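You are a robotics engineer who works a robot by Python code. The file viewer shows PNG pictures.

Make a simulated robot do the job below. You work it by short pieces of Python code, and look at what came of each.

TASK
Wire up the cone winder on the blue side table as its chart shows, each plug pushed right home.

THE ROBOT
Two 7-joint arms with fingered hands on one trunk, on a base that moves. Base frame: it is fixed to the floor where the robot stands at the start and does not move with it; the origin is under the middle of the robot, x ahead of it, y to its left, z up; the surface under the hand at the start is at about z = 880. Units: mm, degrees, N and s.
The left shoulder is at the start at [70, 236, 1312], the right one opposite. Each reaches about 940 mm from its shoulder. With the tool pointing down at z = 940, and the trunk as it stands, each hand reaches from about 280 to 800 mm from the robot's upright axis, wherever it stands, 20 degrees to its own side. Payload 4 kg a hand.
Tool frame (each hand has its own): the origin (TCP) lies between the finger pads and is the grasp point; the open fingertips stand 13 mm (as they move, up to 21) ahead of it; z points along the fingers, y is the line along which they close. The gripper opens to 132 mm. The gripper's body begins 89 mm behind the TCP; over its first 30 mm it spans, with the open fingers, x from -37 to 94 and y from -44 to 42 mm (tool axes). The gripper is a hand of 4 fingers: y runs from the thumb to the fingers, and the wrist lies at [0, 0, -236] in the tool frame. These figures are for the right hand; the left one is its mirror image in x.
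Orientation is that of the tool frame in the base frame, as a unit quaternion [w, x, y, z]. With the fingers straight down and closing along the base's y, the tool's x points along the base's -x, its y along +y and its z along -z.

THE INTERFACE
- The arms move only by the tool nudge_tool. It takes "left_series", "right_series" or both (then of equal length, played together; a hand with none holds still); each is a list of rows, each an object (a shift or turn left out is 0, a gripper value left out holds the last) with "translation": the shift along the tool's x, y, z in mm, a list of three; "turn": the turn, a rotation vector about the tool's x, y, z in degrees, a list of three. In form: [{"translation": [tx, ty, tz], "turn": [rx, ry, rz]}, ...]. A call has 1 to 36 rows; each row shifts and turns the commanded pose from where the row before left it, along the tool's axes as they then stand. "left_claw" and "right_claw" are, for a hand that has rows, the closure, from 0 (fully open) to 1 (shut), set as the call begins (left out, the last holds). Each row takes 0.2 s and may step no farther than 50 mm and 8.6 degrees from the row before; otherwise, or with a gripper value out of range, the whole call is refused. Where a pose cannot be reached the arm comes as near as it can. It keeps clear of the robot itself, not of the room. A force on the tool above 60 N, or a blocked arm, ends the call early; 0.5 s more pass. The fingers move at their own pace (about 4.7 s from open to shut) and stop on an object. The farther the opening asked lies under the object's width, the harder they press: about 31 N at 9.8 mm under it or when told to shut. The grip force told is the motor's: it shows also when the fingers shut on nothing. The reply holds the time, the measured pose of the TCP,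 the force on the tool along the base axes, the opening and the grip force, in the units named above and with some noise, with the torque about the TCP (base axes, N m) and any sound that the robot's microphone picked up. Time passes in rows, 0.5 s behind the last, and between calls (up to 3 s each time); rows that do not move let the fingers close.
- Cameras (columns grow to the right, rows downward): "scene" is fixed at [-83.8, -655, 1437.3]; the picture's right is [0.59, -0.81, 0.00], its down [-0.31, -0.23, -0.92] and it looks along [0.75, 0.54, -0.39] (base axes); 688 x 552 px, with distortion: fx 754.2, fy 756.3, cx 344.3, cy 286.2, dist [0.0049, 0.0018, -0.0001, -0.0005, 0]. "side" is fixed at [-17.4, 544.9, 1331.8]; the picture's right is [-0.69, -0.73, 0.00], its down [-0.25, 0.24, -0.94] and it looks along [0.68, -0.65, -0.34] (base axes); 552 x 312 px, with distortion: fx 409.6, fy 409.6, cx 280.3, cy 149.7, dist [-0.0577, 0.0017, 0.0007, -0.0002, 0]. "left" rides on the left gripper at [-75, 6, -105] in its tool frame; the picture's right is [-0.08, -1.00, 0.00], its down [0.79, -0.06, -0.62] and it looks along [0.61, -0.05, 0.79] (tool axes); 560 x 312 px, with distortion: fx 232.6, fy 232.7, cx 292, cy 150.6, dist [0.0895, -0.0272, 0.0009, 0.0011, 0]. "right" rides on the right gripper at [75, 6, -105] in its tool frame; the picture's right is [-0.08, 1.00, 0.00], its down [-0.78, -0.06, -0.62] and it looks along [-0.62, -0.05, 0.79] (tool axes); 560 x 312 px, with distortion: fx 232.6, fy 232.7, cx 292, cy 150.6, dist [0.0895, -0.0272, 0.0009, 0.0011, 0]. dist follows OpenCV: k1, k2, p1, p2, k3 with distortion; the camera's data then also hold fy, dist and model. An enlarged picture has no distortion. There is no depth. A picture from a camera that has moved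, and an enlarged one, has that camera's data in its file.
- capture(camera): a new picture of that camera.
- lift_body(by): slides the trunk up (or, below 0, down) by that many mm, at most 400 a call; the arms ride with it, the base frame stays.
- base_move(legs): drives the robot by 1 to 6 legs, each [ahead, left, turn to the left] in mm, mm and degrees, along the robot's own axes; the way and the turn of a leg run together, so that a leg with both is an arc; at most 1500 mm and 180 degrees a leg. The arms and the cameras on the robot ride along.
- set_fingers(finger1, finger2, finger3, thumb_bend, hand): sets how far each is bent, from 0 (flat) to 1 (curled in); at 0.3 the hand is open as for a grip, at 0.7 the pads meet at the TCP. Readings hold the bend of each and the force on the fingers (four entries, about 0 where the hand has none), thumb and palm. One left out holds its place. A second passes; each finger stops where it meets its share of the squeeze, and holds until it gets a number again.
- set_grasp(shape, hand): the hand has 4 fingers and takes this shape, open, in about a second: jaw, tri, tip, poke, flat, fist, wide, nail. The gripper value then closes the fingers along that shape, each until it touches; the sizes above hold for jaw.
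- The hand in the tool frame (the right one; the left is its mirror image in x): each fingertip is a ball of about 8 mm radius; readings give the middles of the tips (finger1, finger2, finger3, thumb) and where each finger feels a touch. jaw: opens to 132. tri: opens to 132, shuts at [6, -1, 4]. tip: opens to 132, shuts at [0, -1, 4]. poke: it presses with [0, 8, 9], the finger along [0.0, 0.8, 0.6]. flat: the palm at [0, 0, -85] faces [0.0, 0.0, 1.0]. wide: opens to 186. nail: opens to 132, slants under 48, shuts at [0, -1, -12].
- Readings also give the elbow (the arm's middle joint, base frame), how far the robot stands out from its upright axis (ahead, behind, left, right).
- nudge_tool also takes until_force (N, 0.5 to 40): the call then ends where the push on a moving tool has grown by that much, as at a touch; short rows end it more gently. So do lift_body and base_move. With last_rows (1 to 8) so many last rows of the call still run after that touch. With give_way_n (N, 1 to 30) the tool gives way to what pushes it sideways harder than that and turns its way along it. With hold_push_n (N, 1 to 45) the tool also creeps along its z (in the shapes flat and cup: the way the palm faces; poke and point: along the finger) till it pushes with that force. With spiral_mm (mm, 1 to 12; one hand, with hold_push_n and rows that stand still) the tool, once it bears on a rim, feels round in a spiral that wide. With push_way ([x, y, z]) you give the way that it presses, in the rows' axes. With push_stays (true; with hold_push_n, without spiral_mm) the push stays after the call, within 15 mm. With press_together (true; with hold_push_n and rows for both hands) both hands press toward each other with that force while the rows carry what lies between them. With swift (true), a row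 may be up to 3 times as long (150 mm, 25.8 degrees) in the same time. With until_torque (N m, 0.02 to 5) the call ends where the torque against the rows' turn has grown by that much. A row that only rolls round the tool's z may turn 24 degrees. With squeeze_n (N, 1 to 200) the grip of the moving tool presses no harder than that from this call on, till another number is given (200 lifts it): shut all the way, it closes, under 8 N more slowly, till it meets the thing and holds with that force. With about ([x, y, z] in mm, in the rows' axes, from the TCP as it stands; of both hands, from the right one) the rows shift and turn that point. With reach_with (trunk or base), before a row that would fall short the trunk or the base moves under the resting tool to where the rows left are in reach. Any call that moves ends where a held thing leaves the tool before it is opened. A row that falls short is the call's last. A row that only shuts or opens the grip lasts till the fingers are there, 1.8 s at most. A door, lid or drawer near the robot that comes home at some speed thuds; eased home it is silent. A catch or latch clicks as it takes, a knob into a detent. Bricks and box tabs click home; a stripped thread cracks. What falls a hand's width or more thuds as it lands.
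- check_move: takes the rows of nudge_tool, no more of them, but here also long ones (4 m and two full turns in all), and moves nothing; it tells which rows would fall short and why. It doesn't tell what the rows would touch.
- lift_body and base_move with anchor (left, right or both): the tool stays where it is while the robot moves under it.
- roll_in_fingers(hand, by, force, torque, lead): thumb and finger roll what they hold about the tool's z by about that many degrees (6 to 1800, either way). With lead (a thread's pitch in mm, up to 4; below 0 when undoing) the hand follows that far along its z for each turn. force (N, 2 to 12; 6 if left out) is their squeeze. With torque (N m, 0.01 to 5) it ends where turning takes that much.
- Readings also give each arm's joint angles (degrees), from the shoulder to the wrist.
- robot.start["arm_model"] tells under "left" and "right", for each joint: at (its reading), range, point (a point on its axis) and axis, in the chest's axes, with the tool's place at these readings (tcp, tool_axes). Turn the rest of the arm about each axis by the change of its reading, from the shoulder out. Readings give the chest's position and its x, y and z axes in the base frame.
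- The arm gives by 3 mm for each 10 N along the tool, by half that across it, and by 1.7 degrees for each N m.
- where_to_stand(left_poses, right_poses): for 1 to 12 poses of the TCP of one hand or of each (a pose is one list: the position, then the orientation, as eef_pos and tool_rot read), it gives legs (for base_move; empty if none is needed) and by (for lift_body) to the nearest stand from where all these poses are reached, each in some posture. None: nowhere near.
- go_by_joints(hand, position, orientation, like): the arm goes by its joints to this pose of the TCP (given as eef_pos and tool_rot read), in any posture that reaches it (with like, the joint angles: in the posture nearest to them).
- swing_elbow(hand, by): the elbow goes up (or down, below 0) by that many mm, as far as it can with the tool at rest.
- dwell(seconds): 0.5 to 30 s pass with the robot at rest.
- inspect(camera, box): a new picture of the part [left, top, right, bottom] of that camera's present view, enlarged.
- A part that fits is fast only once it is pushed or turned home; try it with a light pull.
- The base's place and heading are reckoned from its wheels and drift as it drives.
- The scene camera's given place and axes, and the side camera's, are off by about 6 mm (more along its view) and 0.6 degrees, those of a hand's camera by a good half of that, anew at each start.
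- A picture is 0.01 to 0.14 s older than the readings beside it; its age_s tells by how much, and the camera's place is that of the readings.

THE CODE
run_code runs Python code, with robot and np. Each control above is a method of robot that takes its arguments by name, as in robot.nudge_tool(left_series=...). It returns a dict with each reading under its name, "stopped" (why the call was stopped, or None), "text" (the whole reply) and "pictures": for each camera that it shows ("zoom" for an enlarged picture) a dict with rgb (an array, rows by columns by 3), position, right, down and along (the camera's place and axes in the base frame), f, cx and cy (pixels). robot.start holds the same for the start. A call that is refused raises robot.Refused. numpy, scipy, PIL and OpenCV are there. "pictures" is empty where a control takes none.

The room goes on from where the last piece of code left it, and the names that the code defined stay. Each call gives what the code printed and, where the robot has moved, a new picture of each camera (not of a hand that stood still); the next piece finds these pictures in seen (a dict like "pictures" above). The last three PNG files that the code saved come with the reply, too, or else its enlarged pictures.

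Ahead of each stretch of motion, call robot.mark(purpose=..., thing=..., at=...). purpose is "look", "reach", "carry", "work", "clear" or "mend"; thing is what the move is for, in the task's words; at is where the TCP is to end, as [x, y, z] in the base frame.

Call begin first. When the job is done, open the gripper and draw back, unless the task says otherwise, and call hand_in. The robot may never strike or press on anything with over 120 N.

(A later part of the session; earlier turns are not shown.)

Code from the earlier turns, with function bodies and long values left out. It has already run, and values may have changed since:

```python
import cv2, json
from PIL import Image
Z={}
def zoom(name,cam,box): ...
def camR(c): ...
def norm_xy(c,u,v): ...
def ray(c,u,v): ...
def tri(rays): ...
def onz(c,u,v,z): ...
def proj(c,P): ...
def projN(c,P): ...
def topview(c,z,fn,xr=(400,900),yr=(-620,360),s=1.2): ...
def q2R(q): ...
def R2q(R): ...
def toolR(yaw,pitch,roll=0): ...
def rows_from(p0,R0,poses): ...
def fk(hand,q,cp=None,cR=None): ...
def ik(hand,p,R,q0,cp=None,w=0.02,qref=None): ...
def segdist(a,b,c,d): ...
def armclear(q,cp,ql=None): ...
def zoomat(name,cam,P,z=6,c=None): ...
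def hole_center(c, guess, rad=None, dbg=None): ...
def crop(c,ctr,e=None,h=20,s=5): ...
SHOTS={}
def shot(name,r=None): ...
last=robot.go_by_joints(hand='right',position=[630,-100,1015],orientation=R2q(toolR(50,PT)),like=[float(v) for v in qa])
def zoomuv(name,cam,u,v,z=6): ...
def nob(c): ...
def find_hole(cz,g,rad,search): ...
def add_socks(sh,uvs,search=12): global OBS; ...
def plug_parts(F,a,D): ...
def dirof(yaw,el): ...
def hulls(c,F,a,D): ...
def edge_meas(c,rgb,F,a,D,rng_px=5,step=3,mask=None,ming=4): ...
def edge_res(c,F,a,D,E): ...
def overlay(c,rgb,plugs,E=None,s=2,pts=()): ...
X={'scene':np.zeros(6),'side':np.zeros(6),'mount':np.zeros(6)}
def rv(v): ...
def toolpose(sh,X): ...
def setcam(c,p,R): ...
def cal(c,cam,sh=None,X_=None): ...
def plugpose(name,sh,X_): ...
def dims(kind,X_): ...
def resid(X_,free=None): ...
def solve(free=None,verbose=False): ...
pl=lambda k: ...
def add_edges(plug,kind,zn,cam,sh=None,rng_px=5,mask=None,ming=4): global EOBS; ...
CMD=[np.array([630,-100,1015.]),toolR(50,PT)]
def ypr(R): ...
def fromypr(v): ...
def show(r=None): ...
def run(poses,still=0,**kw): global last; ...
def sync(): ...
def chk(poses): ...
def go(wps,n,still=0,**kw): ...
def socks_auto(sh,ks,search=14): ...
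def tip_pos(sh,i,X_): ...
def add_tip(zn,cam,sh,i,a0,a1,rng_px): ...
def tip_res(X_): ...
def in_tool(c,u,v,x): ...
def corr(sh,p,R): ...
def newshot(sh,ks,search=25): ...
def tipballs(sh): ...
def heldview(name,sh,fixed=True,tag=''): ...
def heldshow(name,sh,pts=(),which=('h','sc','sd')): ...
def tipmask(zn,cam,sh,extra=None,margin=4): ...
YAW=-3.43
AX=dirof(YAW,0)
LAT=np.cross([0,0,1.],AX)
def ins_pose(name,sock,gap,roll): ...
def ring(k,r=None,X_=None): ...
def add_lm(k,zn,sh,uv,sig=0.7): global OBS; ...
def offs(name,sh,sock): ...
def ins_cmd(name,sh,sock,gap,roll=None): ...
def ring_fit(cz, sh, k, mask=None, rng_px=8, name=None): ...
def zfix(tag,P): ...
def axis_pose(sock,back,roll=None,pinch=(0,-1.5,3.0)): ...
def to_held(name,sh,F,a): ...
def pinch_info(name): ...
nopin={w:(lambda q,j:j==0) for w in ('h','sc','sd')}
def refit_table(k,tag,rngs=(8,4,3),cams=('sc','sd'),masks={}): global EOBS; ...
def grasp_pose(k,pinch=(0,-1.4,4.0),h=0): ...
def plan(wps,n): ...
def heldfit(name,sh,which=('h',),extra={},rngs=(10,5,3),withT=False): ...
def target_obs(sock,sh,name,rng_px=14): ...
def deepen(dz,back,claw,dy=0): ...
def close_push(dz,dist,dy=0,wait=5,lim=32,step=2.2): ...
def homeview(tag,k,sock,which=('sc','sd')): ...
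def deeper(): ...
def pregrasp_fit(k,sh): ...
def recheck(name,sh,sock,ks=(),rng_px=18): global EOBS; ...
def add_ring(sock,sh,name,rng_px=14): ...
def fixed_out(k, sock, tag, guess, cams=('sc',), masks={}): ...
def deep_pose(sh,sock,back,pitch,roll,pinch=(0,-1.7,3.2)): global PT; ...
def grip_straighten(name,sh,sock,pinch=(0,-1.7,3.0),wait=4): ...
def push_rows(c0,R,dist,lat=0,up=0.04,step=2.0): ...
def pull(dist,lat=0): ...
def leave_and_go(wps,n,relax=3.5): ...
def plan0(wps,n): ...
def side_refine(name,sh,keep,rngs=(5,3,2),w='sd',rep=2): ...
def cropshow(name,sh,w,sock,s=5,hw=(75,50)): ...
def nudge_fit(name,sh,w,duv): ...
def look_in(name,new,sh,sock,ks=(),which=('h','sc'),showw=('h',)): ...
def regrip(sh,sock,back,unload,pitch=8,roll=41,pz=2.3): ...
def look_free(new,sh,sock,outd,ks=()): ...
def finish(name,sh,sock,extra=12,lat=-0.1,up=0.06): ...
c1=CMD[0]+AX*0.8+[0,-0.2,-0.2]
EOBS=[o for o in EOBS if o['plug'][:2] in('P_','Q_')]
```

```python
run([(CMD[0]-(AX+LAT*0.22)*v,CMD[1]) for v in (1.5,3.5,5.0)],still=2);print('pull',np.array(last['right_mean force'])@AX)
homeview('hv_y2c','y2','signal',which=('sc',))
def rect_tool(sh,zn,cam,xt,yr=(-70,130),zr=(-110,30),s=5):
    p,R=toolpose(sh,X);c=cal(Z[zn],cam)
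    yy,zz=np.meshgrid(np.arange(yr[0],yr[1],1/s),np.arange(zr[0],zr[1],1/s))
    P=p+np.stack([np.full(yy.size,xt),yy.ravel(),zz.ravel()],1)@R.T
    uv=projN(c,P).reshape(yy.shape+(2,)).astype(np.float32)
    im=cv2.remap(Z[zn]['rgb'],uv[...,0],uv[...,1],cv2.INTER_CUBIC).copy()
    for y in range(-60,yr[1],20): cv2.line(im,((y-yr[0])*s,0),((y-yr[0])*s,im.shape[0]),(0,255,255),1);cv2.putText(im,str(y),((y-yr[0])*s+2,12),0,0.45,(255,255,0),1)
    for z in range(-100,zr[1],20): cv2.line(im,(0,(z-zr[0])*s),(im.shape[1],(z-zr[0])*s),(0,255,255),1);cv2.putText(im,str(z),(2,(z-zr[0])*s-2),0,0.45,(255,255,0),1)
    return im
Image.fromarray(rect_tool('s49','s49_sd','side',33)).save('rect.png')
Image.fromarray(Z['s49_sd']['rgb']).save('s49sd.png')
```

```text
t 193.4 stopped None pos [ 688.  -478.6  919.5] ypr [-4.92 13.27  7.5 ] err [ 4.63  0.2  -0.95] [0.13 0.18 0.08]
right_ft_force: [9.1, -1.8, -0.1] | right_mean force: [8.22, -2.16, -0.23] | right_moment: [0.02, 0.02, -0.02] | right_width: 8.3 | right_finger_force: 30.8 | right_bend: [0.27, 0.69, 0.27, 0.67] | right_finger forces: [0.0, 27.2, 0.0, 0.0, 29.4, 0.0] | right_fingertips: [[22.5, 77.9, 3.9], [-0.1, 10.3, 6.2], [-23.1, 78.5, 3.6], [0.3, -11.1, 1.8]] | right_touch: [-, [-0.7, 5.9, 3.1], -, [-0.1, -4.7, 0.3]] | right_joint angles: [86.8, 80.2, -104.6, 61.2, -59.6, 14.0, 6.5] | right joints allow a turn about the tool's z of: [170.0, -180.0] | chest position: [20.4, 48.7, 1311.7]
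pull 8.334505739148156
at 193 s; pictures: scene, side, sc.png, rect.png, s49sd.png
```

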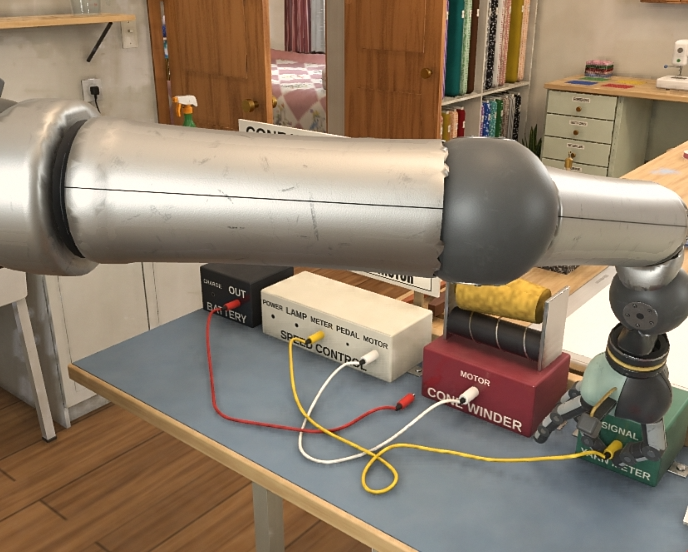

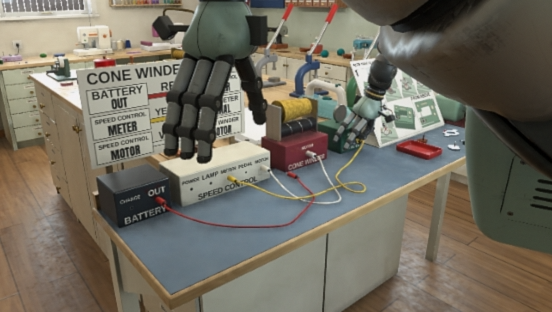

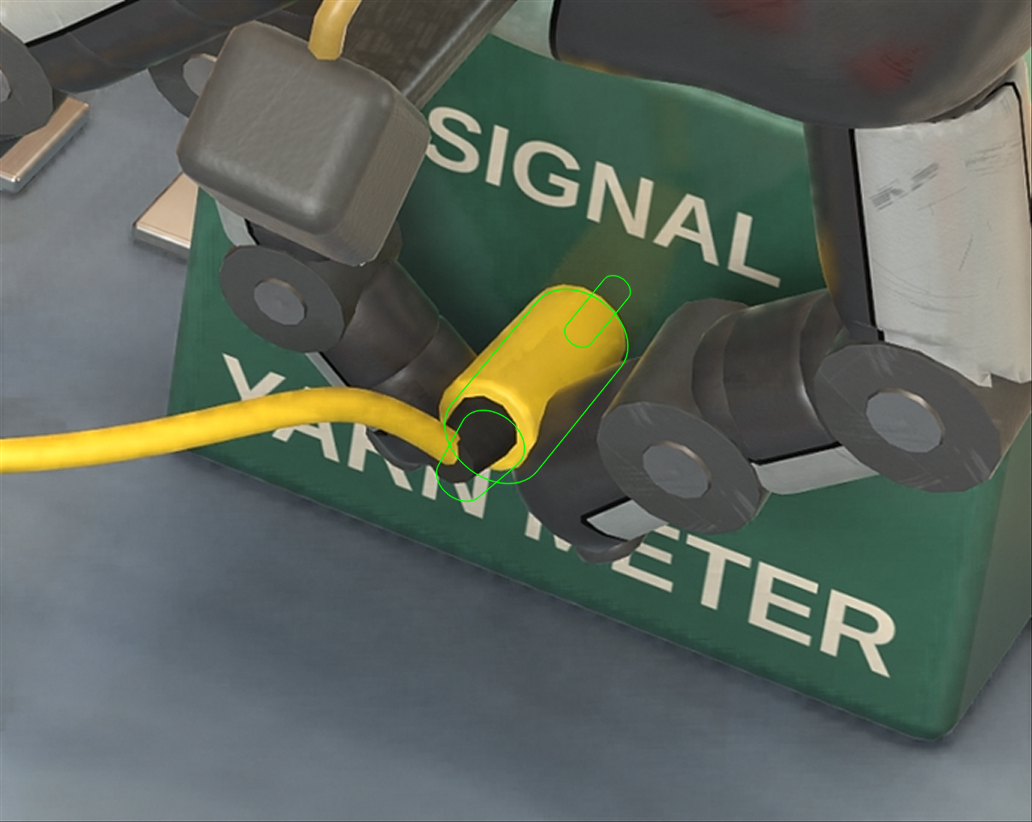

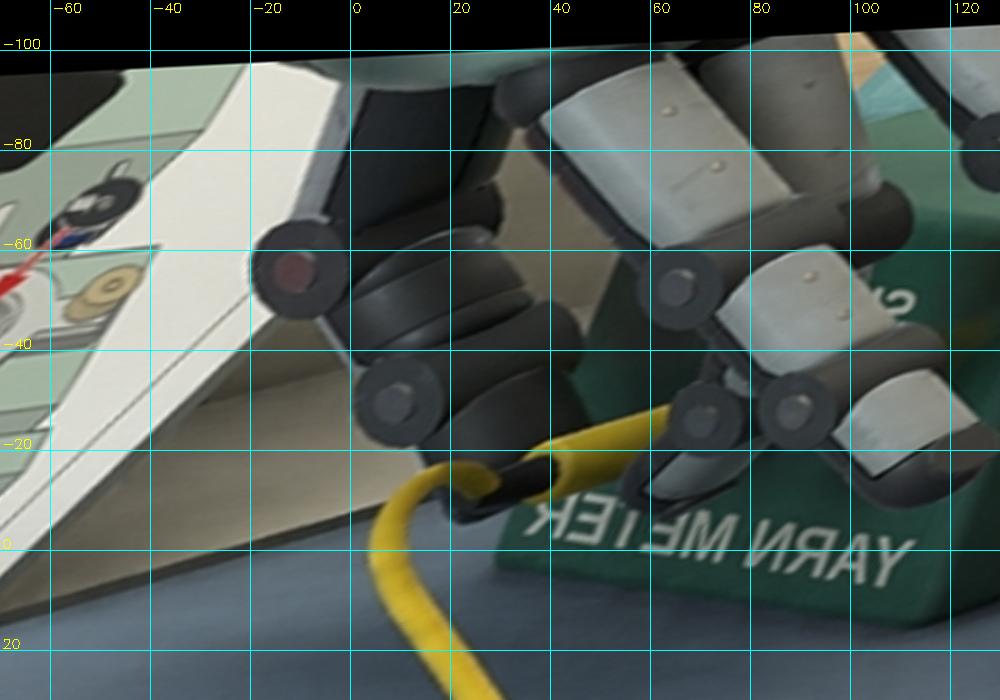

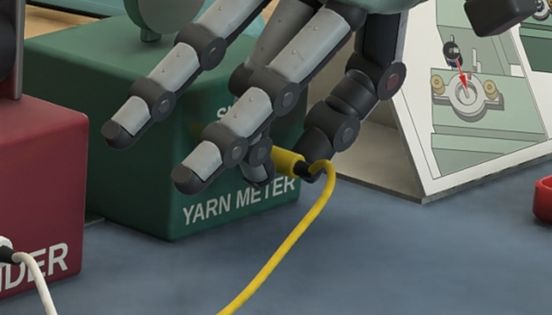

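```python
print(dims('w',X),dims('r',X))
DG=22
def r2_pose(h,left=4.0,dyaw=3.0,roll=1.0):
    v=X['Q_r2'];F,a=v[:3],dirof(v[3],0);R=fromypr([v[3]+dyaw,0,roll])
    return F-a*DG+[0,0,h]-R@np.array([0,-1.6-left,4.0]),R
def seg_d(p0,p1,q0,q1):
    A=p0+np.linspace(0,1,60)[:,None]*(p1-p0);B=q0+np.linspace(0,1,60)[:,None]*(q1-q0)
    return np.linalg.norm(A[:,None]-B[None],axis=2).min()
def cyl_d(P,F,L,r):
    s=-(P-F)@AX;rad=np.linalg.norm(P-F+s[:,None]*AX,axis=1)
    return np.hypot(np.maximum(0,s-L),np.maximum(0,rad-r)).min()
for left,dy in [(0,0),(4,0),(4,3),(4,5),(5,4),(6,3)]:
    p,R=r2_pose(4.4,left,dy);a=p+R@[-23,64,-52];b=p+R@[-23,101.5,-12];P=a+np.linspace(0,1,80)[:,None]*(b-a)
    print(left,dy,p,'body',cyl_d(P,X['L_smotor'],28,6.5)-8.5,'boot',cyl_d(P,X['L_smotor'],38,3.5)-8.5)
c0=CMD[0]+AX*6+LAT*0.2;R0=CMD[1];up=-deeper()
pre=[(CMD[0]+AX*4.5,R0),(c0,R0)]
ph,Rh=r2_pose(32,5,4)
keep=CMD[0];CMD[0]=c0
PP=plan([(c0+up*15-AX*8,fromypr(ypr(R0)+[2,0,0])),(c0+[0,0,48]-AX*24+LAT*8,fromypr(ypr(R0)+[6,-2,-1])),(np.array([664,-350,978.]),fromypr([3,5,4])),(np.array([676,-215,968.]),fromypr([3.7,0,1.5])),(ph,Rh)],16);CMD[0]=keep
PP=pre+PP;chk(PP)
for p,R in PP: print(p,ypr(R),p+R@[-23,101.5,-12])
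```

```text
{'rp': np.float64(3.0455523451143796), 'Lp': np.float64(29.336806996520703), 'rb': np.float64(6.992167744756976), 'Lb': np.float64(27.91902024619905), 'r1': np.float64(3.810448501220378), 'r2': np.float64(2.6969793890560485), 'Lr': np.float64(10.032203220153947)} {'rp': np.float64(2.579247771587242), 'Lp': np.float64(8.875378882471907), 'rb': np.float64(5.908381074127065), 'Lb': np.float64(27.839641201671082), 'r1': np.float64(3.9506465765772654), 'r2': np.float64(2.6494579155810754), 'Lr': np.float64(10.093353301692538)}
0 0 [ 686.87 -193.9   893.97] body -4.876278422923107 boot -1.8762784229231073
4 0 [ 686.89 -189.9   894.04] body -1.9621842435600065 boot 1.0378157564399935
4 3 [ 686.6  -189.9   894.04] body -1.3647831550172018 boot 1.6352168449827982
4 5 [ 686.4  -189.92  894.04] body -0.6395809316680658 boot 1.9428998006779246
5 4 [ 686.44 -188.91  894.05] body -0.400980628051677 boot 2.5248522923089673
6 3 [ 686.5  -187.91  894.07] body 0.08977701289244067 boot 3.0897770128924407
every row is in reach
[ 687.86 -479.07  920.45] [-5.05 13.09  7.43] [ 713.25 -381.83  950.03]
[ 689.37 -478.96  920.45] [-5.05 13.09  7.43] [ 714.76 -381.72  950.03]
[ 687.71 -479.53  923.39] [-4.64 13.09  7.43] [ 712.41 -382.11  952.97]
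[ 682.96 -480.32  932.07] [-3.47 13.09  7.43] [ 705.67 -382.42  961.64]
[ 675.09 -478.81  947.94] [-1.53 12.74  7.24] [ 694.71 -380.12  977.1 ]
[ 666.35 -471.25  967.12] [ 0.75 11.33  6.54] [ 682.99 -371.55  994.66]
[ 665.16 -455.5   971.94] [1.62 9.88 5.91] [ 681.14 -355.28  997.95]
[ 664.49 -424.57  975.35] [2.27 8.2  5.26] [ 680.24 -323.9   999.67]
[ 664.1  -384.08  977.43] [2.72 6.42 4.59] [ 679.92 -282.99  999.96]
[ 664.03 -344.82  977.99] [3.04 4.78 3.9 ] [ 680.02 -243.38  998.71]
[ 665.52 -305.94  977.15] [3.31 3.05 3.17] [ 681.7  -204.15  995.94]
[ 668.63 -267.82  975.03] [3.53 1.44 2.47] [ 684.97 -165.74  991.96]
[ 672.39 -236.47  971.85] [3.66 0.36 1.9 ] [ 688.8  -134.17  987.35]
[ 675.96 -215.18  968.04] [3.7 0.  1.5] [ 692.39 -112.76  982.7 ]
[ 679.73 -202.18  955.07] [ 3.7  -0.    1.26] [696.15 -99.69 969.29]
[ 683.3  -194.26  937.4 ] [ 3.7 -0.   1.1] [699.71 -91.73 951.35]
[ 685.64 -190.16  925.56] [ 3.7  -0.    1.02] [702.05 -87.61 939.37]
[ 686.44 -188.91  921.65] [ 3.7 -0.   1. ] [702.84 -86.36 935.42]
at 193 s; pictures: scene, side
```

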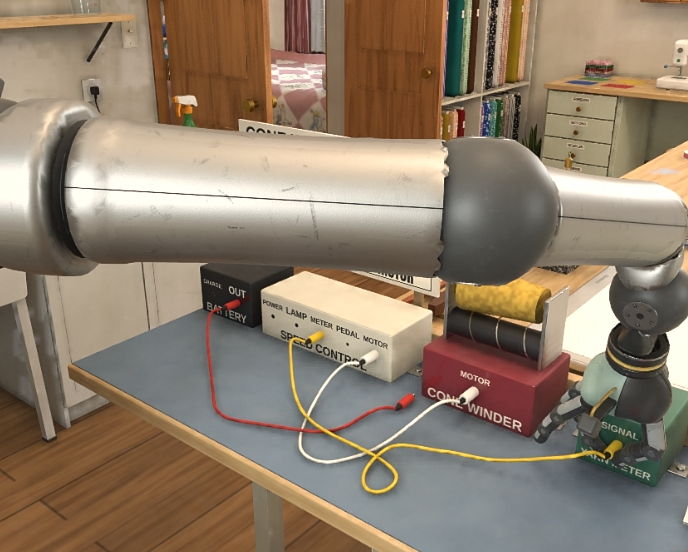

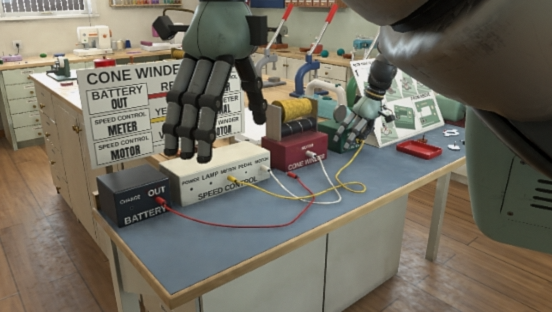

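```python
robot.mark(purpose='clear',thing='yellow plug',at=[float(v) for v in PP[5][0]])
run(PP[:6],right_claw=0.85)
robot.mark(purpose='reach',thing='red plug',at=[float(v) for v in ph])
go([(np.array([664,-350,977.]),fromypr([3,5,4])),(np.array([676,-215,966.]),fromypr([3.5,0,1.5])),r2_pose(30,5,3.5)],13,still=1)
refit_table('r2','fr2c',cams=('sc','sd'))
newshot('s51',['smotor'] if 0 else [])
pregrasp_fit('r2','s51')
homeview('hv_y2d','y2','signal')
```

```text
t 195.2 stopped None pos [ 665.5 -473.1  967.8] ypr [ 0.96 11.55  6.47] err [-0.85 -1.85  0.68] [ 0.21  0.22 -0.07]
right_ft_force: [-0.1, -0.5, 0.7] | right_moment: [0.02, -0.01, -0.01] | right_width: 21.0 | right_finger_force: 0.1 | right_bend: [0.03, 0.64, 0.03, 0.64] | right_finger forces: [0.0, 0.1, 0.0, 0.0, 0.1, 0.1] | right_fingertips: [[22.4, 101.9, -10.5], [0.6, 17.5, 4.9], [-23.1, 101.2, -10.6], [0.0, -19.5, 3.1]] | right_joint angles: [93.4, 83.5, -101.3, 65.5, -71.2, 10.2, -0.5] | right joints allow a turn about the tool's z of: [170.0, -170.0] | chest position: [19.1, 47.7, 1312.3]
every row is in reach
t 198.1 stopped None pos [ 684.9 -190.   919.7] ypr [ 3.56 -0.21  0.69] err [-1.59 -1.09  0.05] [ 0.35 -0.21 -0.31]
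right_ft_force: [0.9, -0.1, -0.5] | right_moment: [0.02, -0.01, -0.02] | right_width: 21.0 | right_finger_force: 0.2 | right_bend: [0.02, 0.64, 0.02, 0.64] | right_finger forces: [0.0, 0.0, 0.0, 0.0, 0.1, 0.1] | right_fingertips: [[22.9, 101.8, -11.6], [0.6, 17.5, 4.9], [-23.4, 102.3, -11.4], [0.0, -19.5, 3.1]] | right_joint angles: [97.1, 52.8, -116.8, 78.1, -69.6, 9.1, 39.9] | right joints allow a turn about the tool's z of: [140.0, -220.0] | chest position: [18.5, 49.7, 1310.4]
cost 464.2 863
cost 442.5 853
cost 440.1 851
Q_r2 [ 708.94 -195.48  885.7    -0.16    0.84] +- [0.19 0.12 0.14 0.3  0.34] was [ 672.68 -190.83  885.55   81.37    0.33]
s51 cam in tool [  74.61    6.29 -105.16] [-28.99 -31.25  90.77]
est [ 684.91 -190.01  919.66] [ 3.43 -0.18  0.72]
s51 cam in tool [  74.61    6.29 -105.16] [-28.99 -31.25  90.77]
est [ 684.91 -190.01  919.66] [ 3.43 -0.18  0.72]
cost 477.4 1026
cost 459.0 1004
cost 455.9 1013
cost 456.7 1022
[ 708.72 -195.67  885.59   -0.59    0.28] [ 0.57  1.47 -0.21  0.03 -0.01  0.02] [-1.01  0.37 -0.21] [ 3.45 -0.17  0.76]
at 198 s; pictures: scene, right, side, h.png, sc.png, sd.png
```

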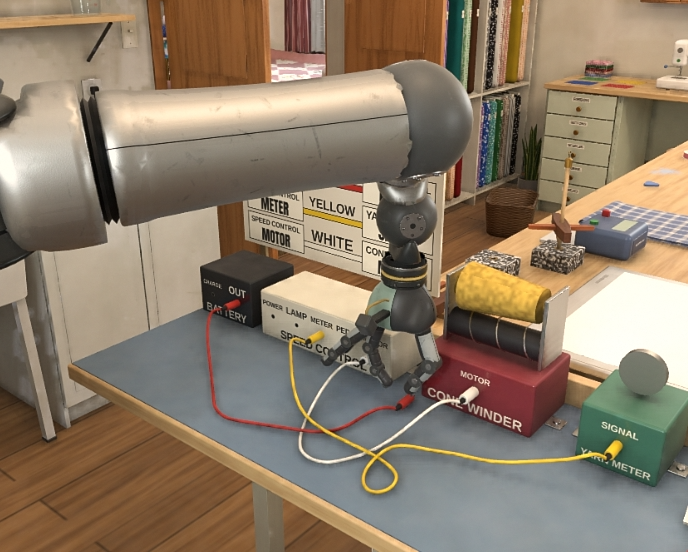

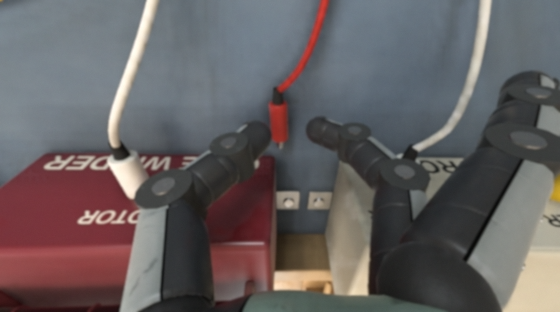

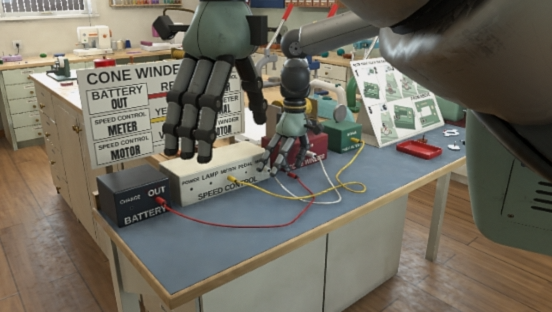

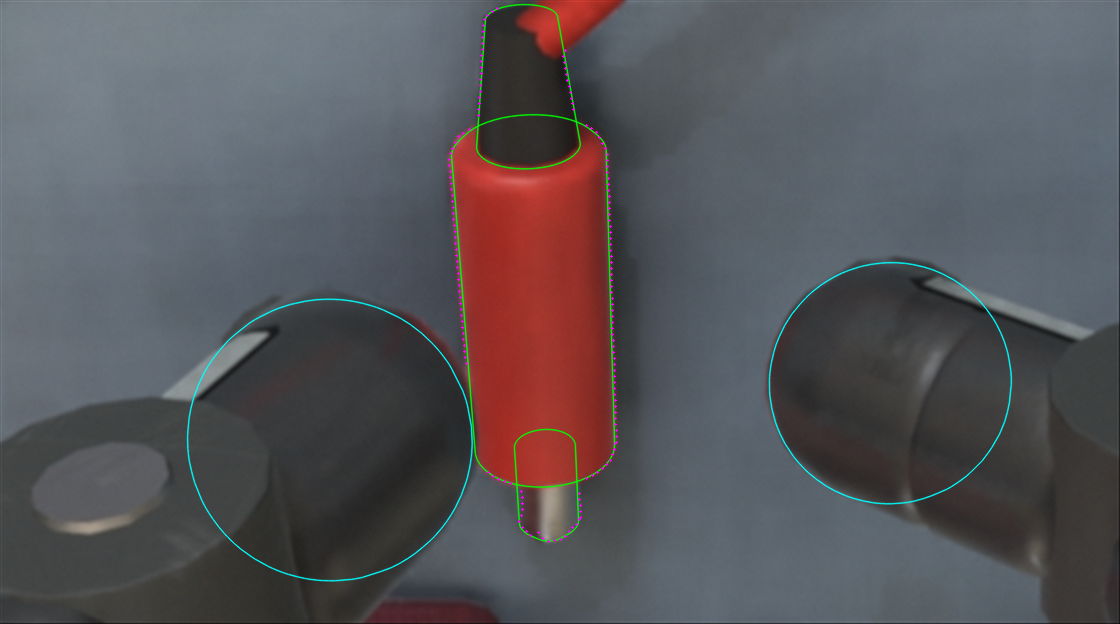

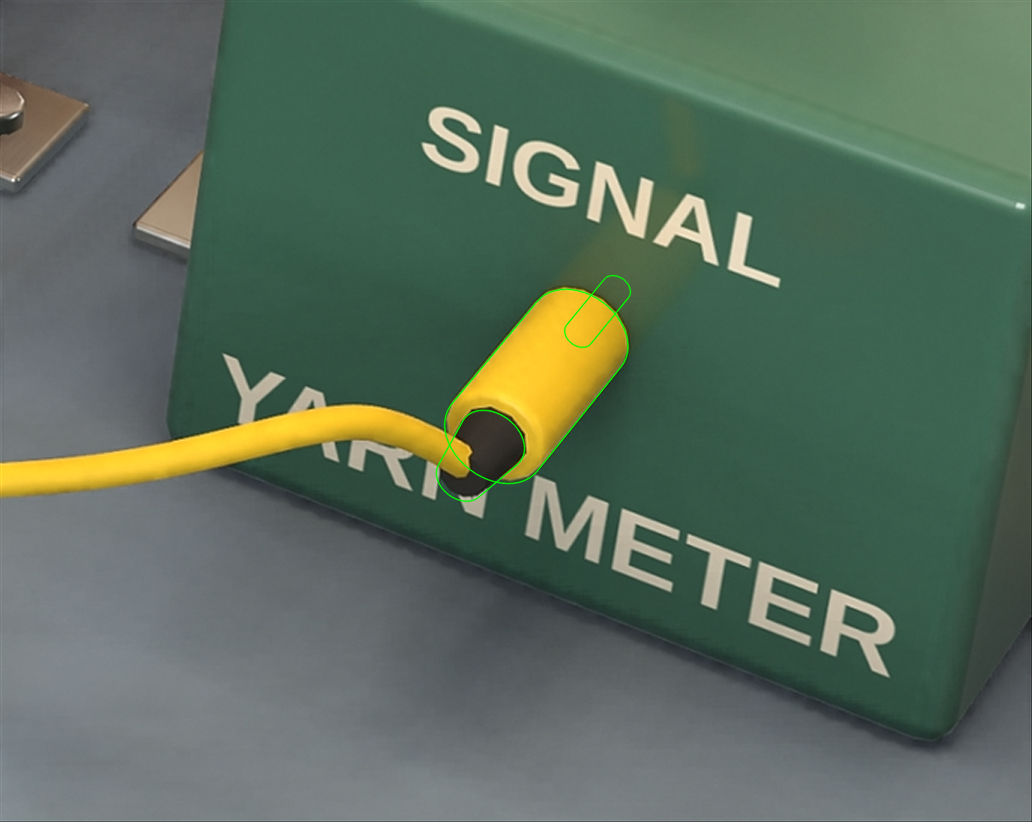

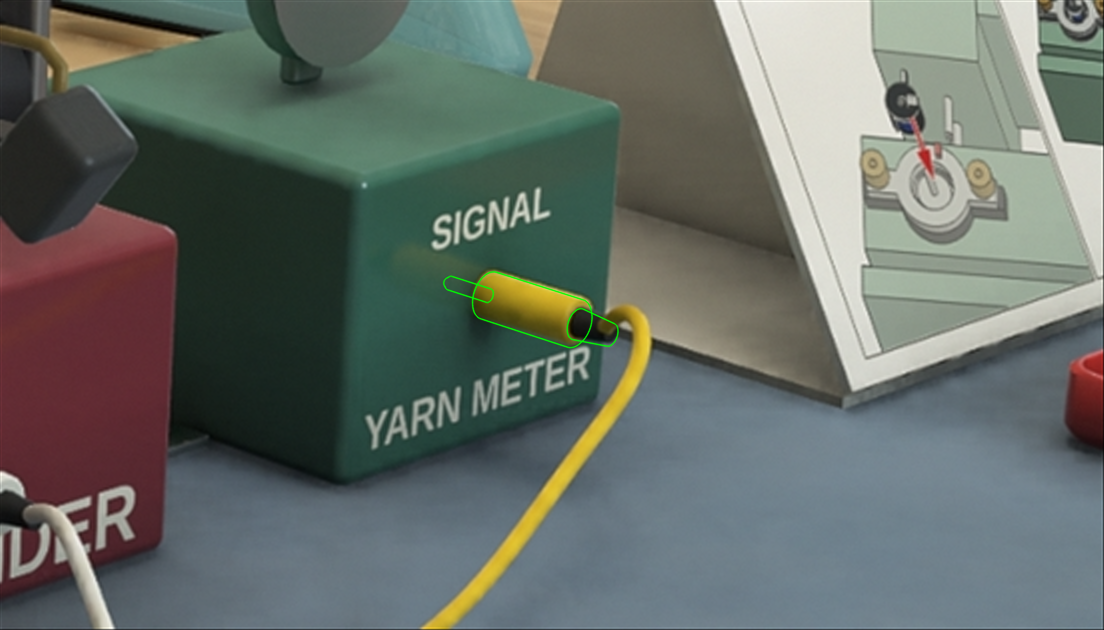

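```python
last=robot.set_fingers(hand='right',finger1=0.0,finger3=0.0,finger2=0.685,thumb_bend=0.615);show()
```

```text
t 199.0 stopped None pos [ 686.1 -188.7  918.9] ypr [ 3.55 -0.09  0.69] err [-0.39  0.21 -0.75] [ 0.35 -0.09 -0.31]
right_ft_force: [-0.1, 0.0, -0.1] | right_mean force: [0.38, -0.18, 0.02] | right_moment: [0.02, 0.02, 0.0] | right_width: 115.8 | right_finger_force: 0.0 | right_bend: [0.01, 0.68, 0.0, 0.6] | right_finger forces: [0.1, 0.0, 0.0, 0.0, 0.1, 0.0] | right_fingertips: [[23.0, 104.3, -13.1], [0.2, 9.9, 4.6], [-22.9, 103.8, -12.8], [0.4, -25.0, 3.3]] | right_joint angles: [97.1, 52.8, -116.8, 78.0, -69.5, 9.1, 39.8] | chest position: [18.4, 49.6, 1310.4]
at 199 s; pictures: scene, right, side
```

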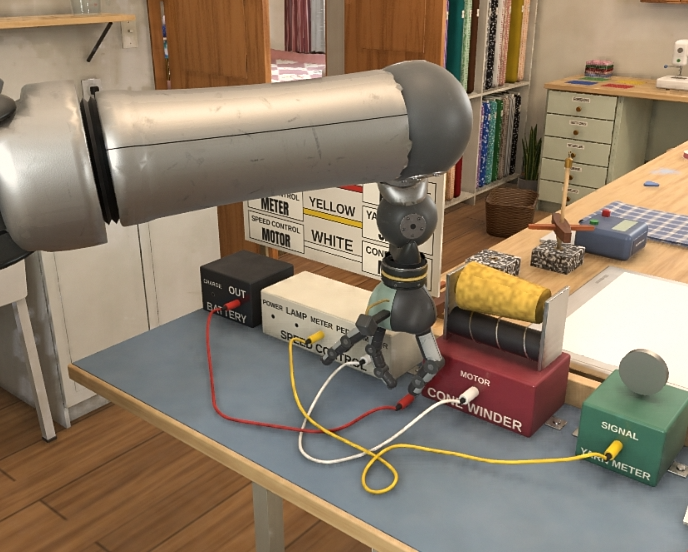

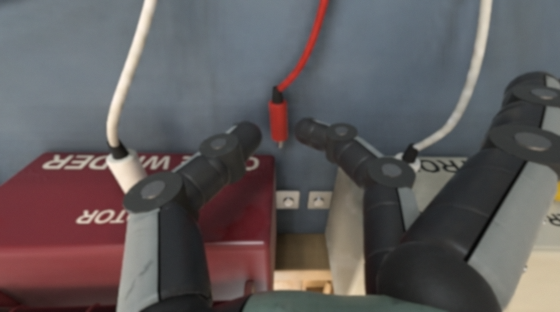

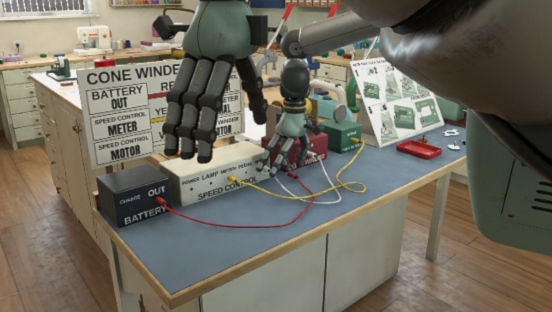

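```python
p,R=corr('s51',*r2_pose(2.9,5.4,3.0,0.8));print(p-CMD[0],p,ypr(R))
robot.mark(purpose='reach',thing='red plug',at=[float(v) for v in p])
run(plan([(p,R)],6),still=2,squeeze_n=15)
newshot('s52',[]);F,a=plugpose('Q_r2',None,X);uv=projN(cal(SHOTS['s52']['c'],'right','s52'),F-a*14);zoomuv('s52_h','right',uv[0],uv[1],4);X['T_s52']=X['T_s51'].copy();heldshow('Q_r2','s52',tipballs('s52'),('h',))
homeview('hv_ws','w2','smotor')
```

```text
[  0.95   0.03 -26.86] [ 687.45 -188.88  892.8 ] [2.16 0.17 1.04]
t 201.1 stopped None pos [ 686.3 -190.1  895.7] ypr [2.18 0.01 0.57] err [-1.15 -1.22  2.9 ] [ 0.01 -0.16 -0.47]
right_ft_force: [0.1, -2.0, 8.4] | right_mean force: [-0.59, -1.66, 7.97] | right_moment: [-0.22, -0.02, 0.02] | right_width: 116.3 | right_finger_force: 3.8 | right_bend: [0.0, 0.68, 0.0, 0.62] | right_finger forces: [0.0, 0.0, 0.0, 0.1, 8.1, 0.1] | right_fingertips: [[23.0, 104.3, -13.1], [0.2, 9.9, 4.6], [-22.9, 103.8, -12.8], [-0.2, -24.8, 3.7]] | right_touch: [-, -, -, [1.1, -28.2, 14.6]] | right_joint angles: [93.9, 51.9, -116.6, 76.2, -66.9, 8.1, 40.5] | right joints allow a turn about the tool's z of: [140.0, -220.0] | chest position: [17.4, 50.6, 1310.8]
s52 cam in tool [  74.67    5.4  -105.57] [-29.07 -31.29  90.43]
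est [ 686.34 -190.42  895.84] [2.2  0.09 0.56]
at 201 s; pictures: scene, right, side, h.png, sc.png, sd.png
```

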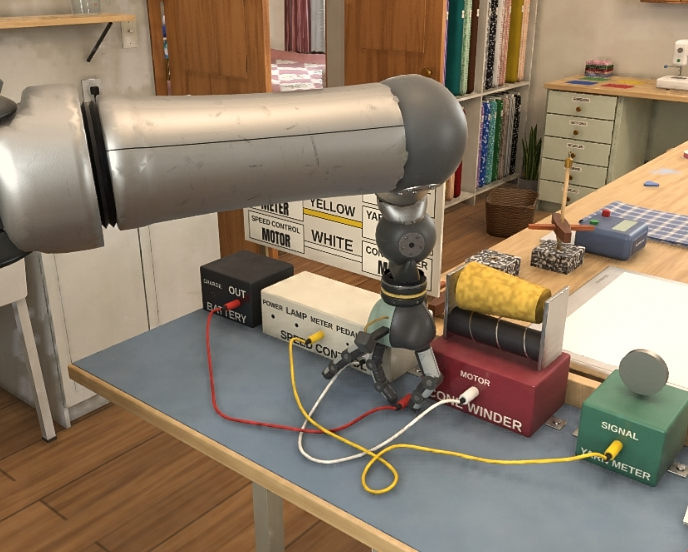

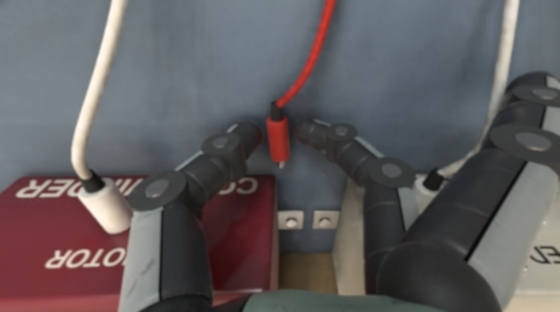

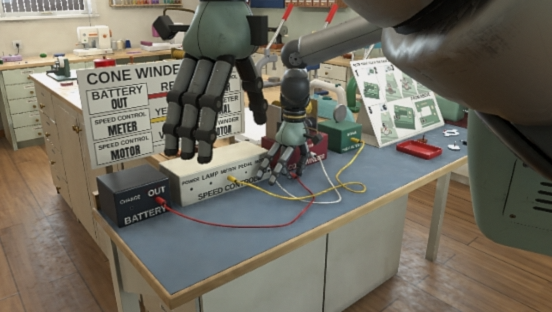

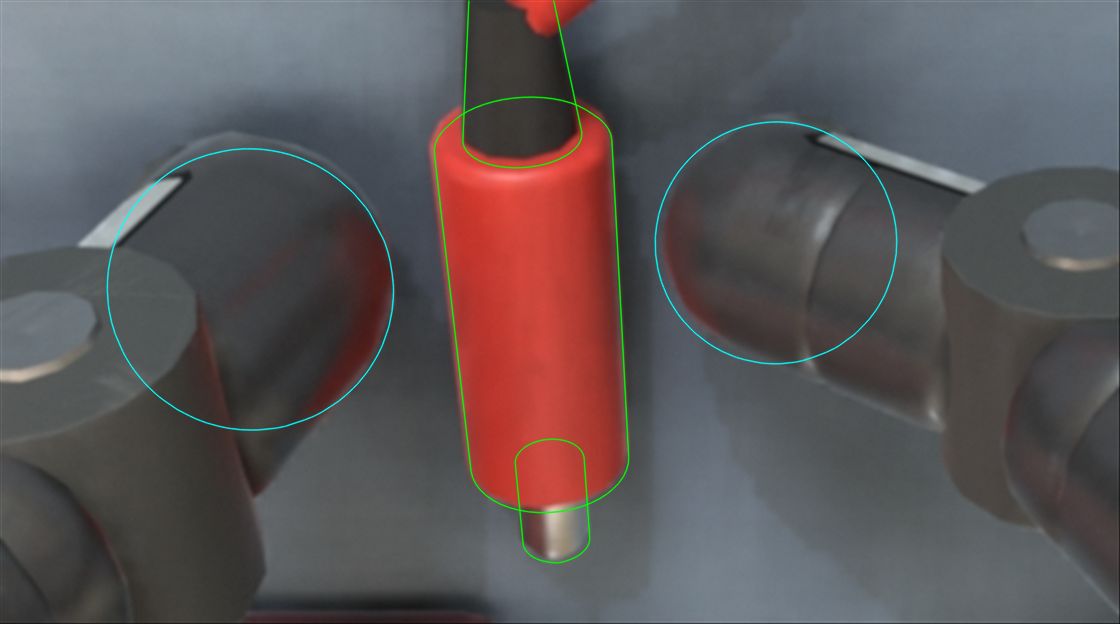

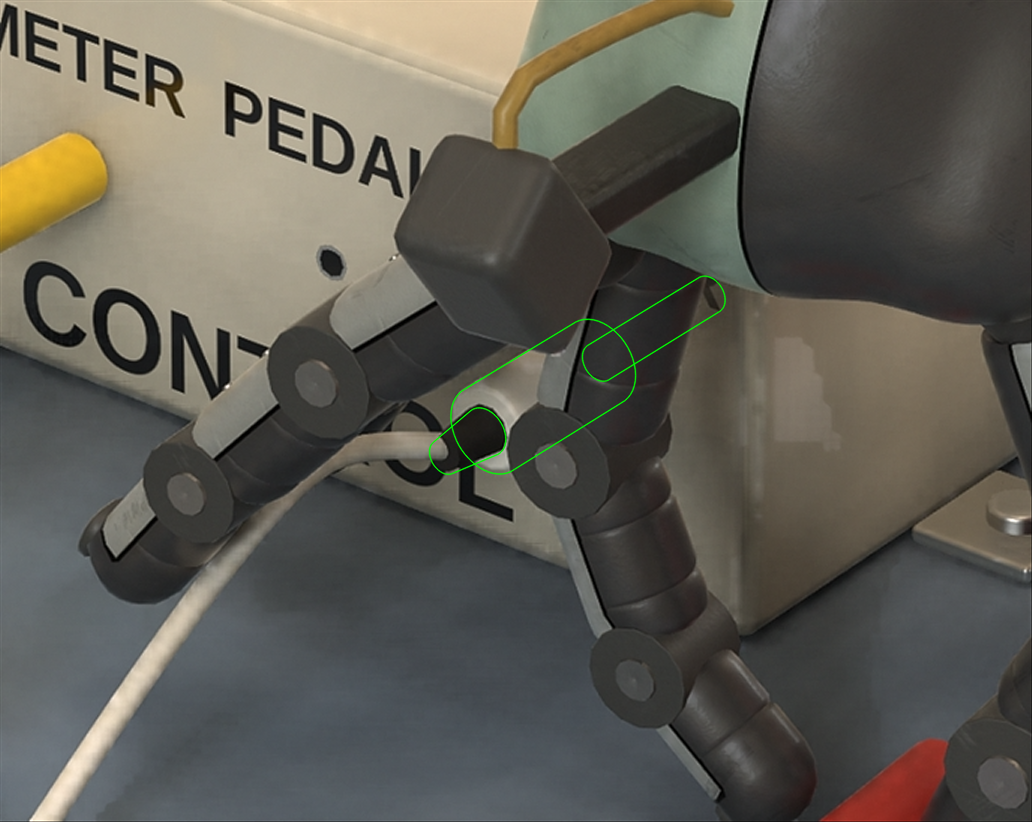

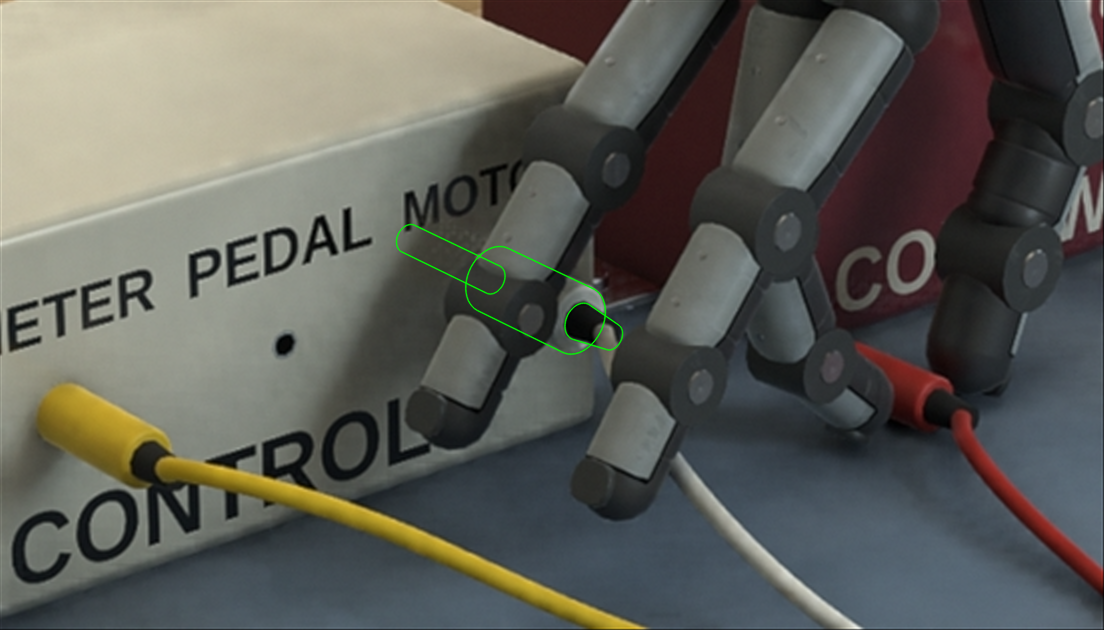

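```python
last=robot.set_fingers(hand='right',finger2=0.745,thumb_bend=0.68);show()
newshot('s53',[]);F,a=plugpose('Q_r2',None,X);uv=projN(cal(SHOTS['s53']['c'],'right','s53'),F-a*14);zoomuv('s53_h','right',uv[0],uv[1],4);X['T_s53']=X['T_s51'].copy();heldshow('Q_r2','s53',tipballs('s53'),('h',))
```

```text
t 202.1 stopped None pos [ 686.5 -191.8  896. ] ypr [2.18 0.12 0.46] err [-0.95 -2.92  3.2 ] [ 0.01 -0.04 -0.59]
right_ft_force: [-0.7, -2.9, 11.2] | right_mean force: [-0.15, -3.47, 9.31] | right_moment: [-0.31, 0.0, -0.03] | right_width: 113.6 | right_finger_force: 7.3 | right_bend: [0.0, 0.74, 0.0, 0.65] | right_finger forces: [0.0, 2.9, 0.0, 0.1, 11.5, 0.1] | right_fingertips: [[23.0, 104.3, -13.1], [0.4, 1.0, 1.1], [-22.9, 103.8, -12.8], [0.2, -21.9, 4.9]] | right_touch: [-, [2.4, -2.6, 8.9], -, [1.3, -23.3, 15.8]] | right_joint angles: [94.0, 51.9, -116.6, 76.1, -67.1, 8.1, 40.5] | chest position: [17.1, 50.5, 1310.8]
s53 cam in tool [  75.6     6.74 -107.01] [-29.03 -31.28  90.49]
est [ 686.14 -191.61  896.72] [2.17 0.18 0.44]
at 202 s; pictures: scene, side, h.png
```

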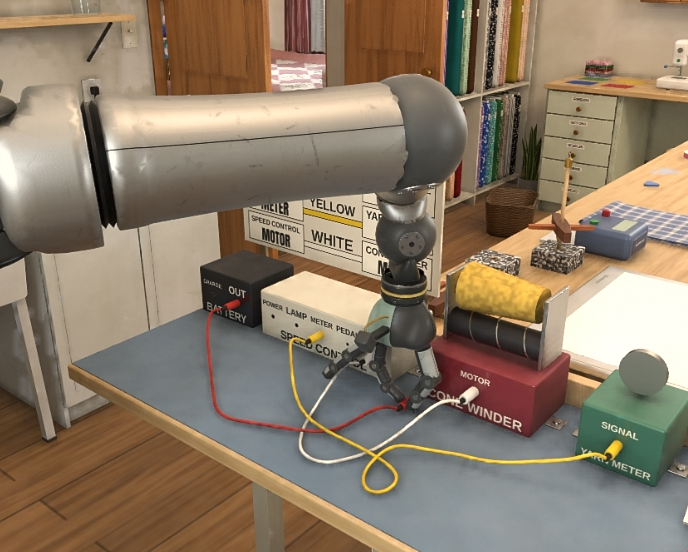

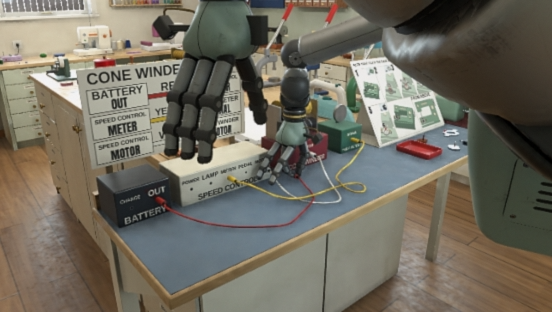

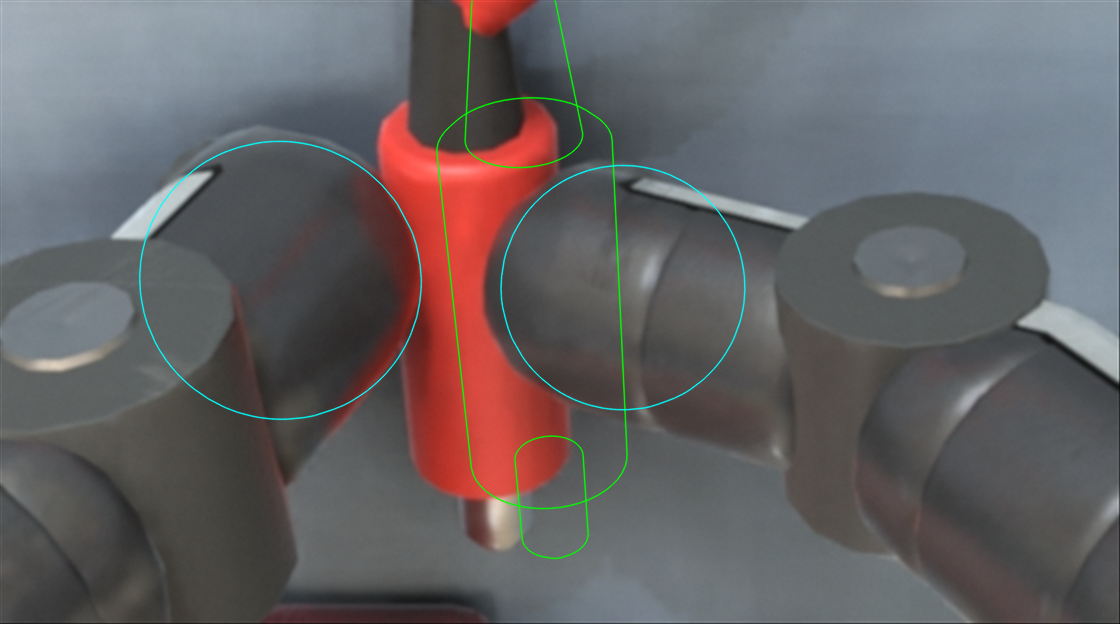

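```python
robot.mark(purpose='mend',thing='red plug',at=[687.,-189.,894.])
run([(CMD[0]+[0,0,1.6],CMD[1]),(CMD[0]+[0,0,2.7],CMD[1])])
last=robot.set_fingers(hand='right',finger2=0.665,thumb_bend=0.668);show()
newshot('s54',[]);F,a=plugpose('Q_r2',None,X);uv=projN(cal(SHOTS['s54']['c'],'right','s54'),F-a*14);zoomuv('s54_h','right',uv[0],uv[1],4);X['T_s54']=X['T_s51'].copy();heldshow('Q_r2','s54',tipballs('s54'),('h',))
```

```text
t 202.8 stopped None pos [ 686.5 -191.9  896.2] ypr [2.18 0.01 0.69] err [-0.95 -3.02  0.7 ] [ 0.01 -0.15 -0.36]
right_ft_force: [0.1, -2.8, 5.0] | right_moment: [-0.14, 0.0, 0.02] | right_width: 112.8 | right_finger_force: 3.6 | right_bend: [0.0, 0.74, 0.0, 0.65] | right_finger forces: [0.1, 1.4, 0.0, 0.1, 6.5, 0.0] | right_fingertips: [[23.0, 104.3, -13.1], [0.2, 0.5, -0.3], [-22.9, 103.8, -12.8], [-0.1, -21.0, 4.5]] | right_touch: [-, [3.3, -3.1, 8.0], -, [-0.1, -20.0, 14.4]] | right_joint angles: [94.1, 52.1, -116.6, 76.4, -67.1, 8.1, 40.5] | right joints allow a turn about the tool's z of: [140.0, -220.0] | chest position: [18.0, 48.5, 1311.0]
t 204.1 stopped None pos [ 686.8 -188.2  896. ] ypr [2.41 0.02 1.03] err [-0.65  0.68  0.5 ] [ 0.24 -0.15 -0.01]
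right_ft_force: [0.7, -0.6, 2.1] | right_mean force: [0.23, -1.06, 2.75] | right_moment: [-0.03, -0.03, 0.0] | right_width: 109.5 | right_finger_force: 0.3 | right_bend: [0.0, 0.67, 0.0, 0.66] | right_finger forces: [0.0, 0.0, 0.0, 0.0, 1.4, 0.1] | right_fingertips: [[23.0, 104.3, -13.1], [0.4, 14.2, 4.1], [-22.9, 103.8, -12.8], [-0.1, -17.0, 4.3]] | right_touch: [-, -, -, [0.3, -20.2, 14.8]] | right_joint angles: [93.9, 52.3, -116.5, 76.6, -66.9, 8.3, 40.4] | chest position: [18.4, 48.8, 1311.1]
s54 cam in tool [  76.02    4.48 -104.97] [-28.87 -31.31  90.68]
est [ 686.27 -188.99  895.86] [2.3  0.03 0.99]
at 204 s; pictures: scene, right, side, h.png
```

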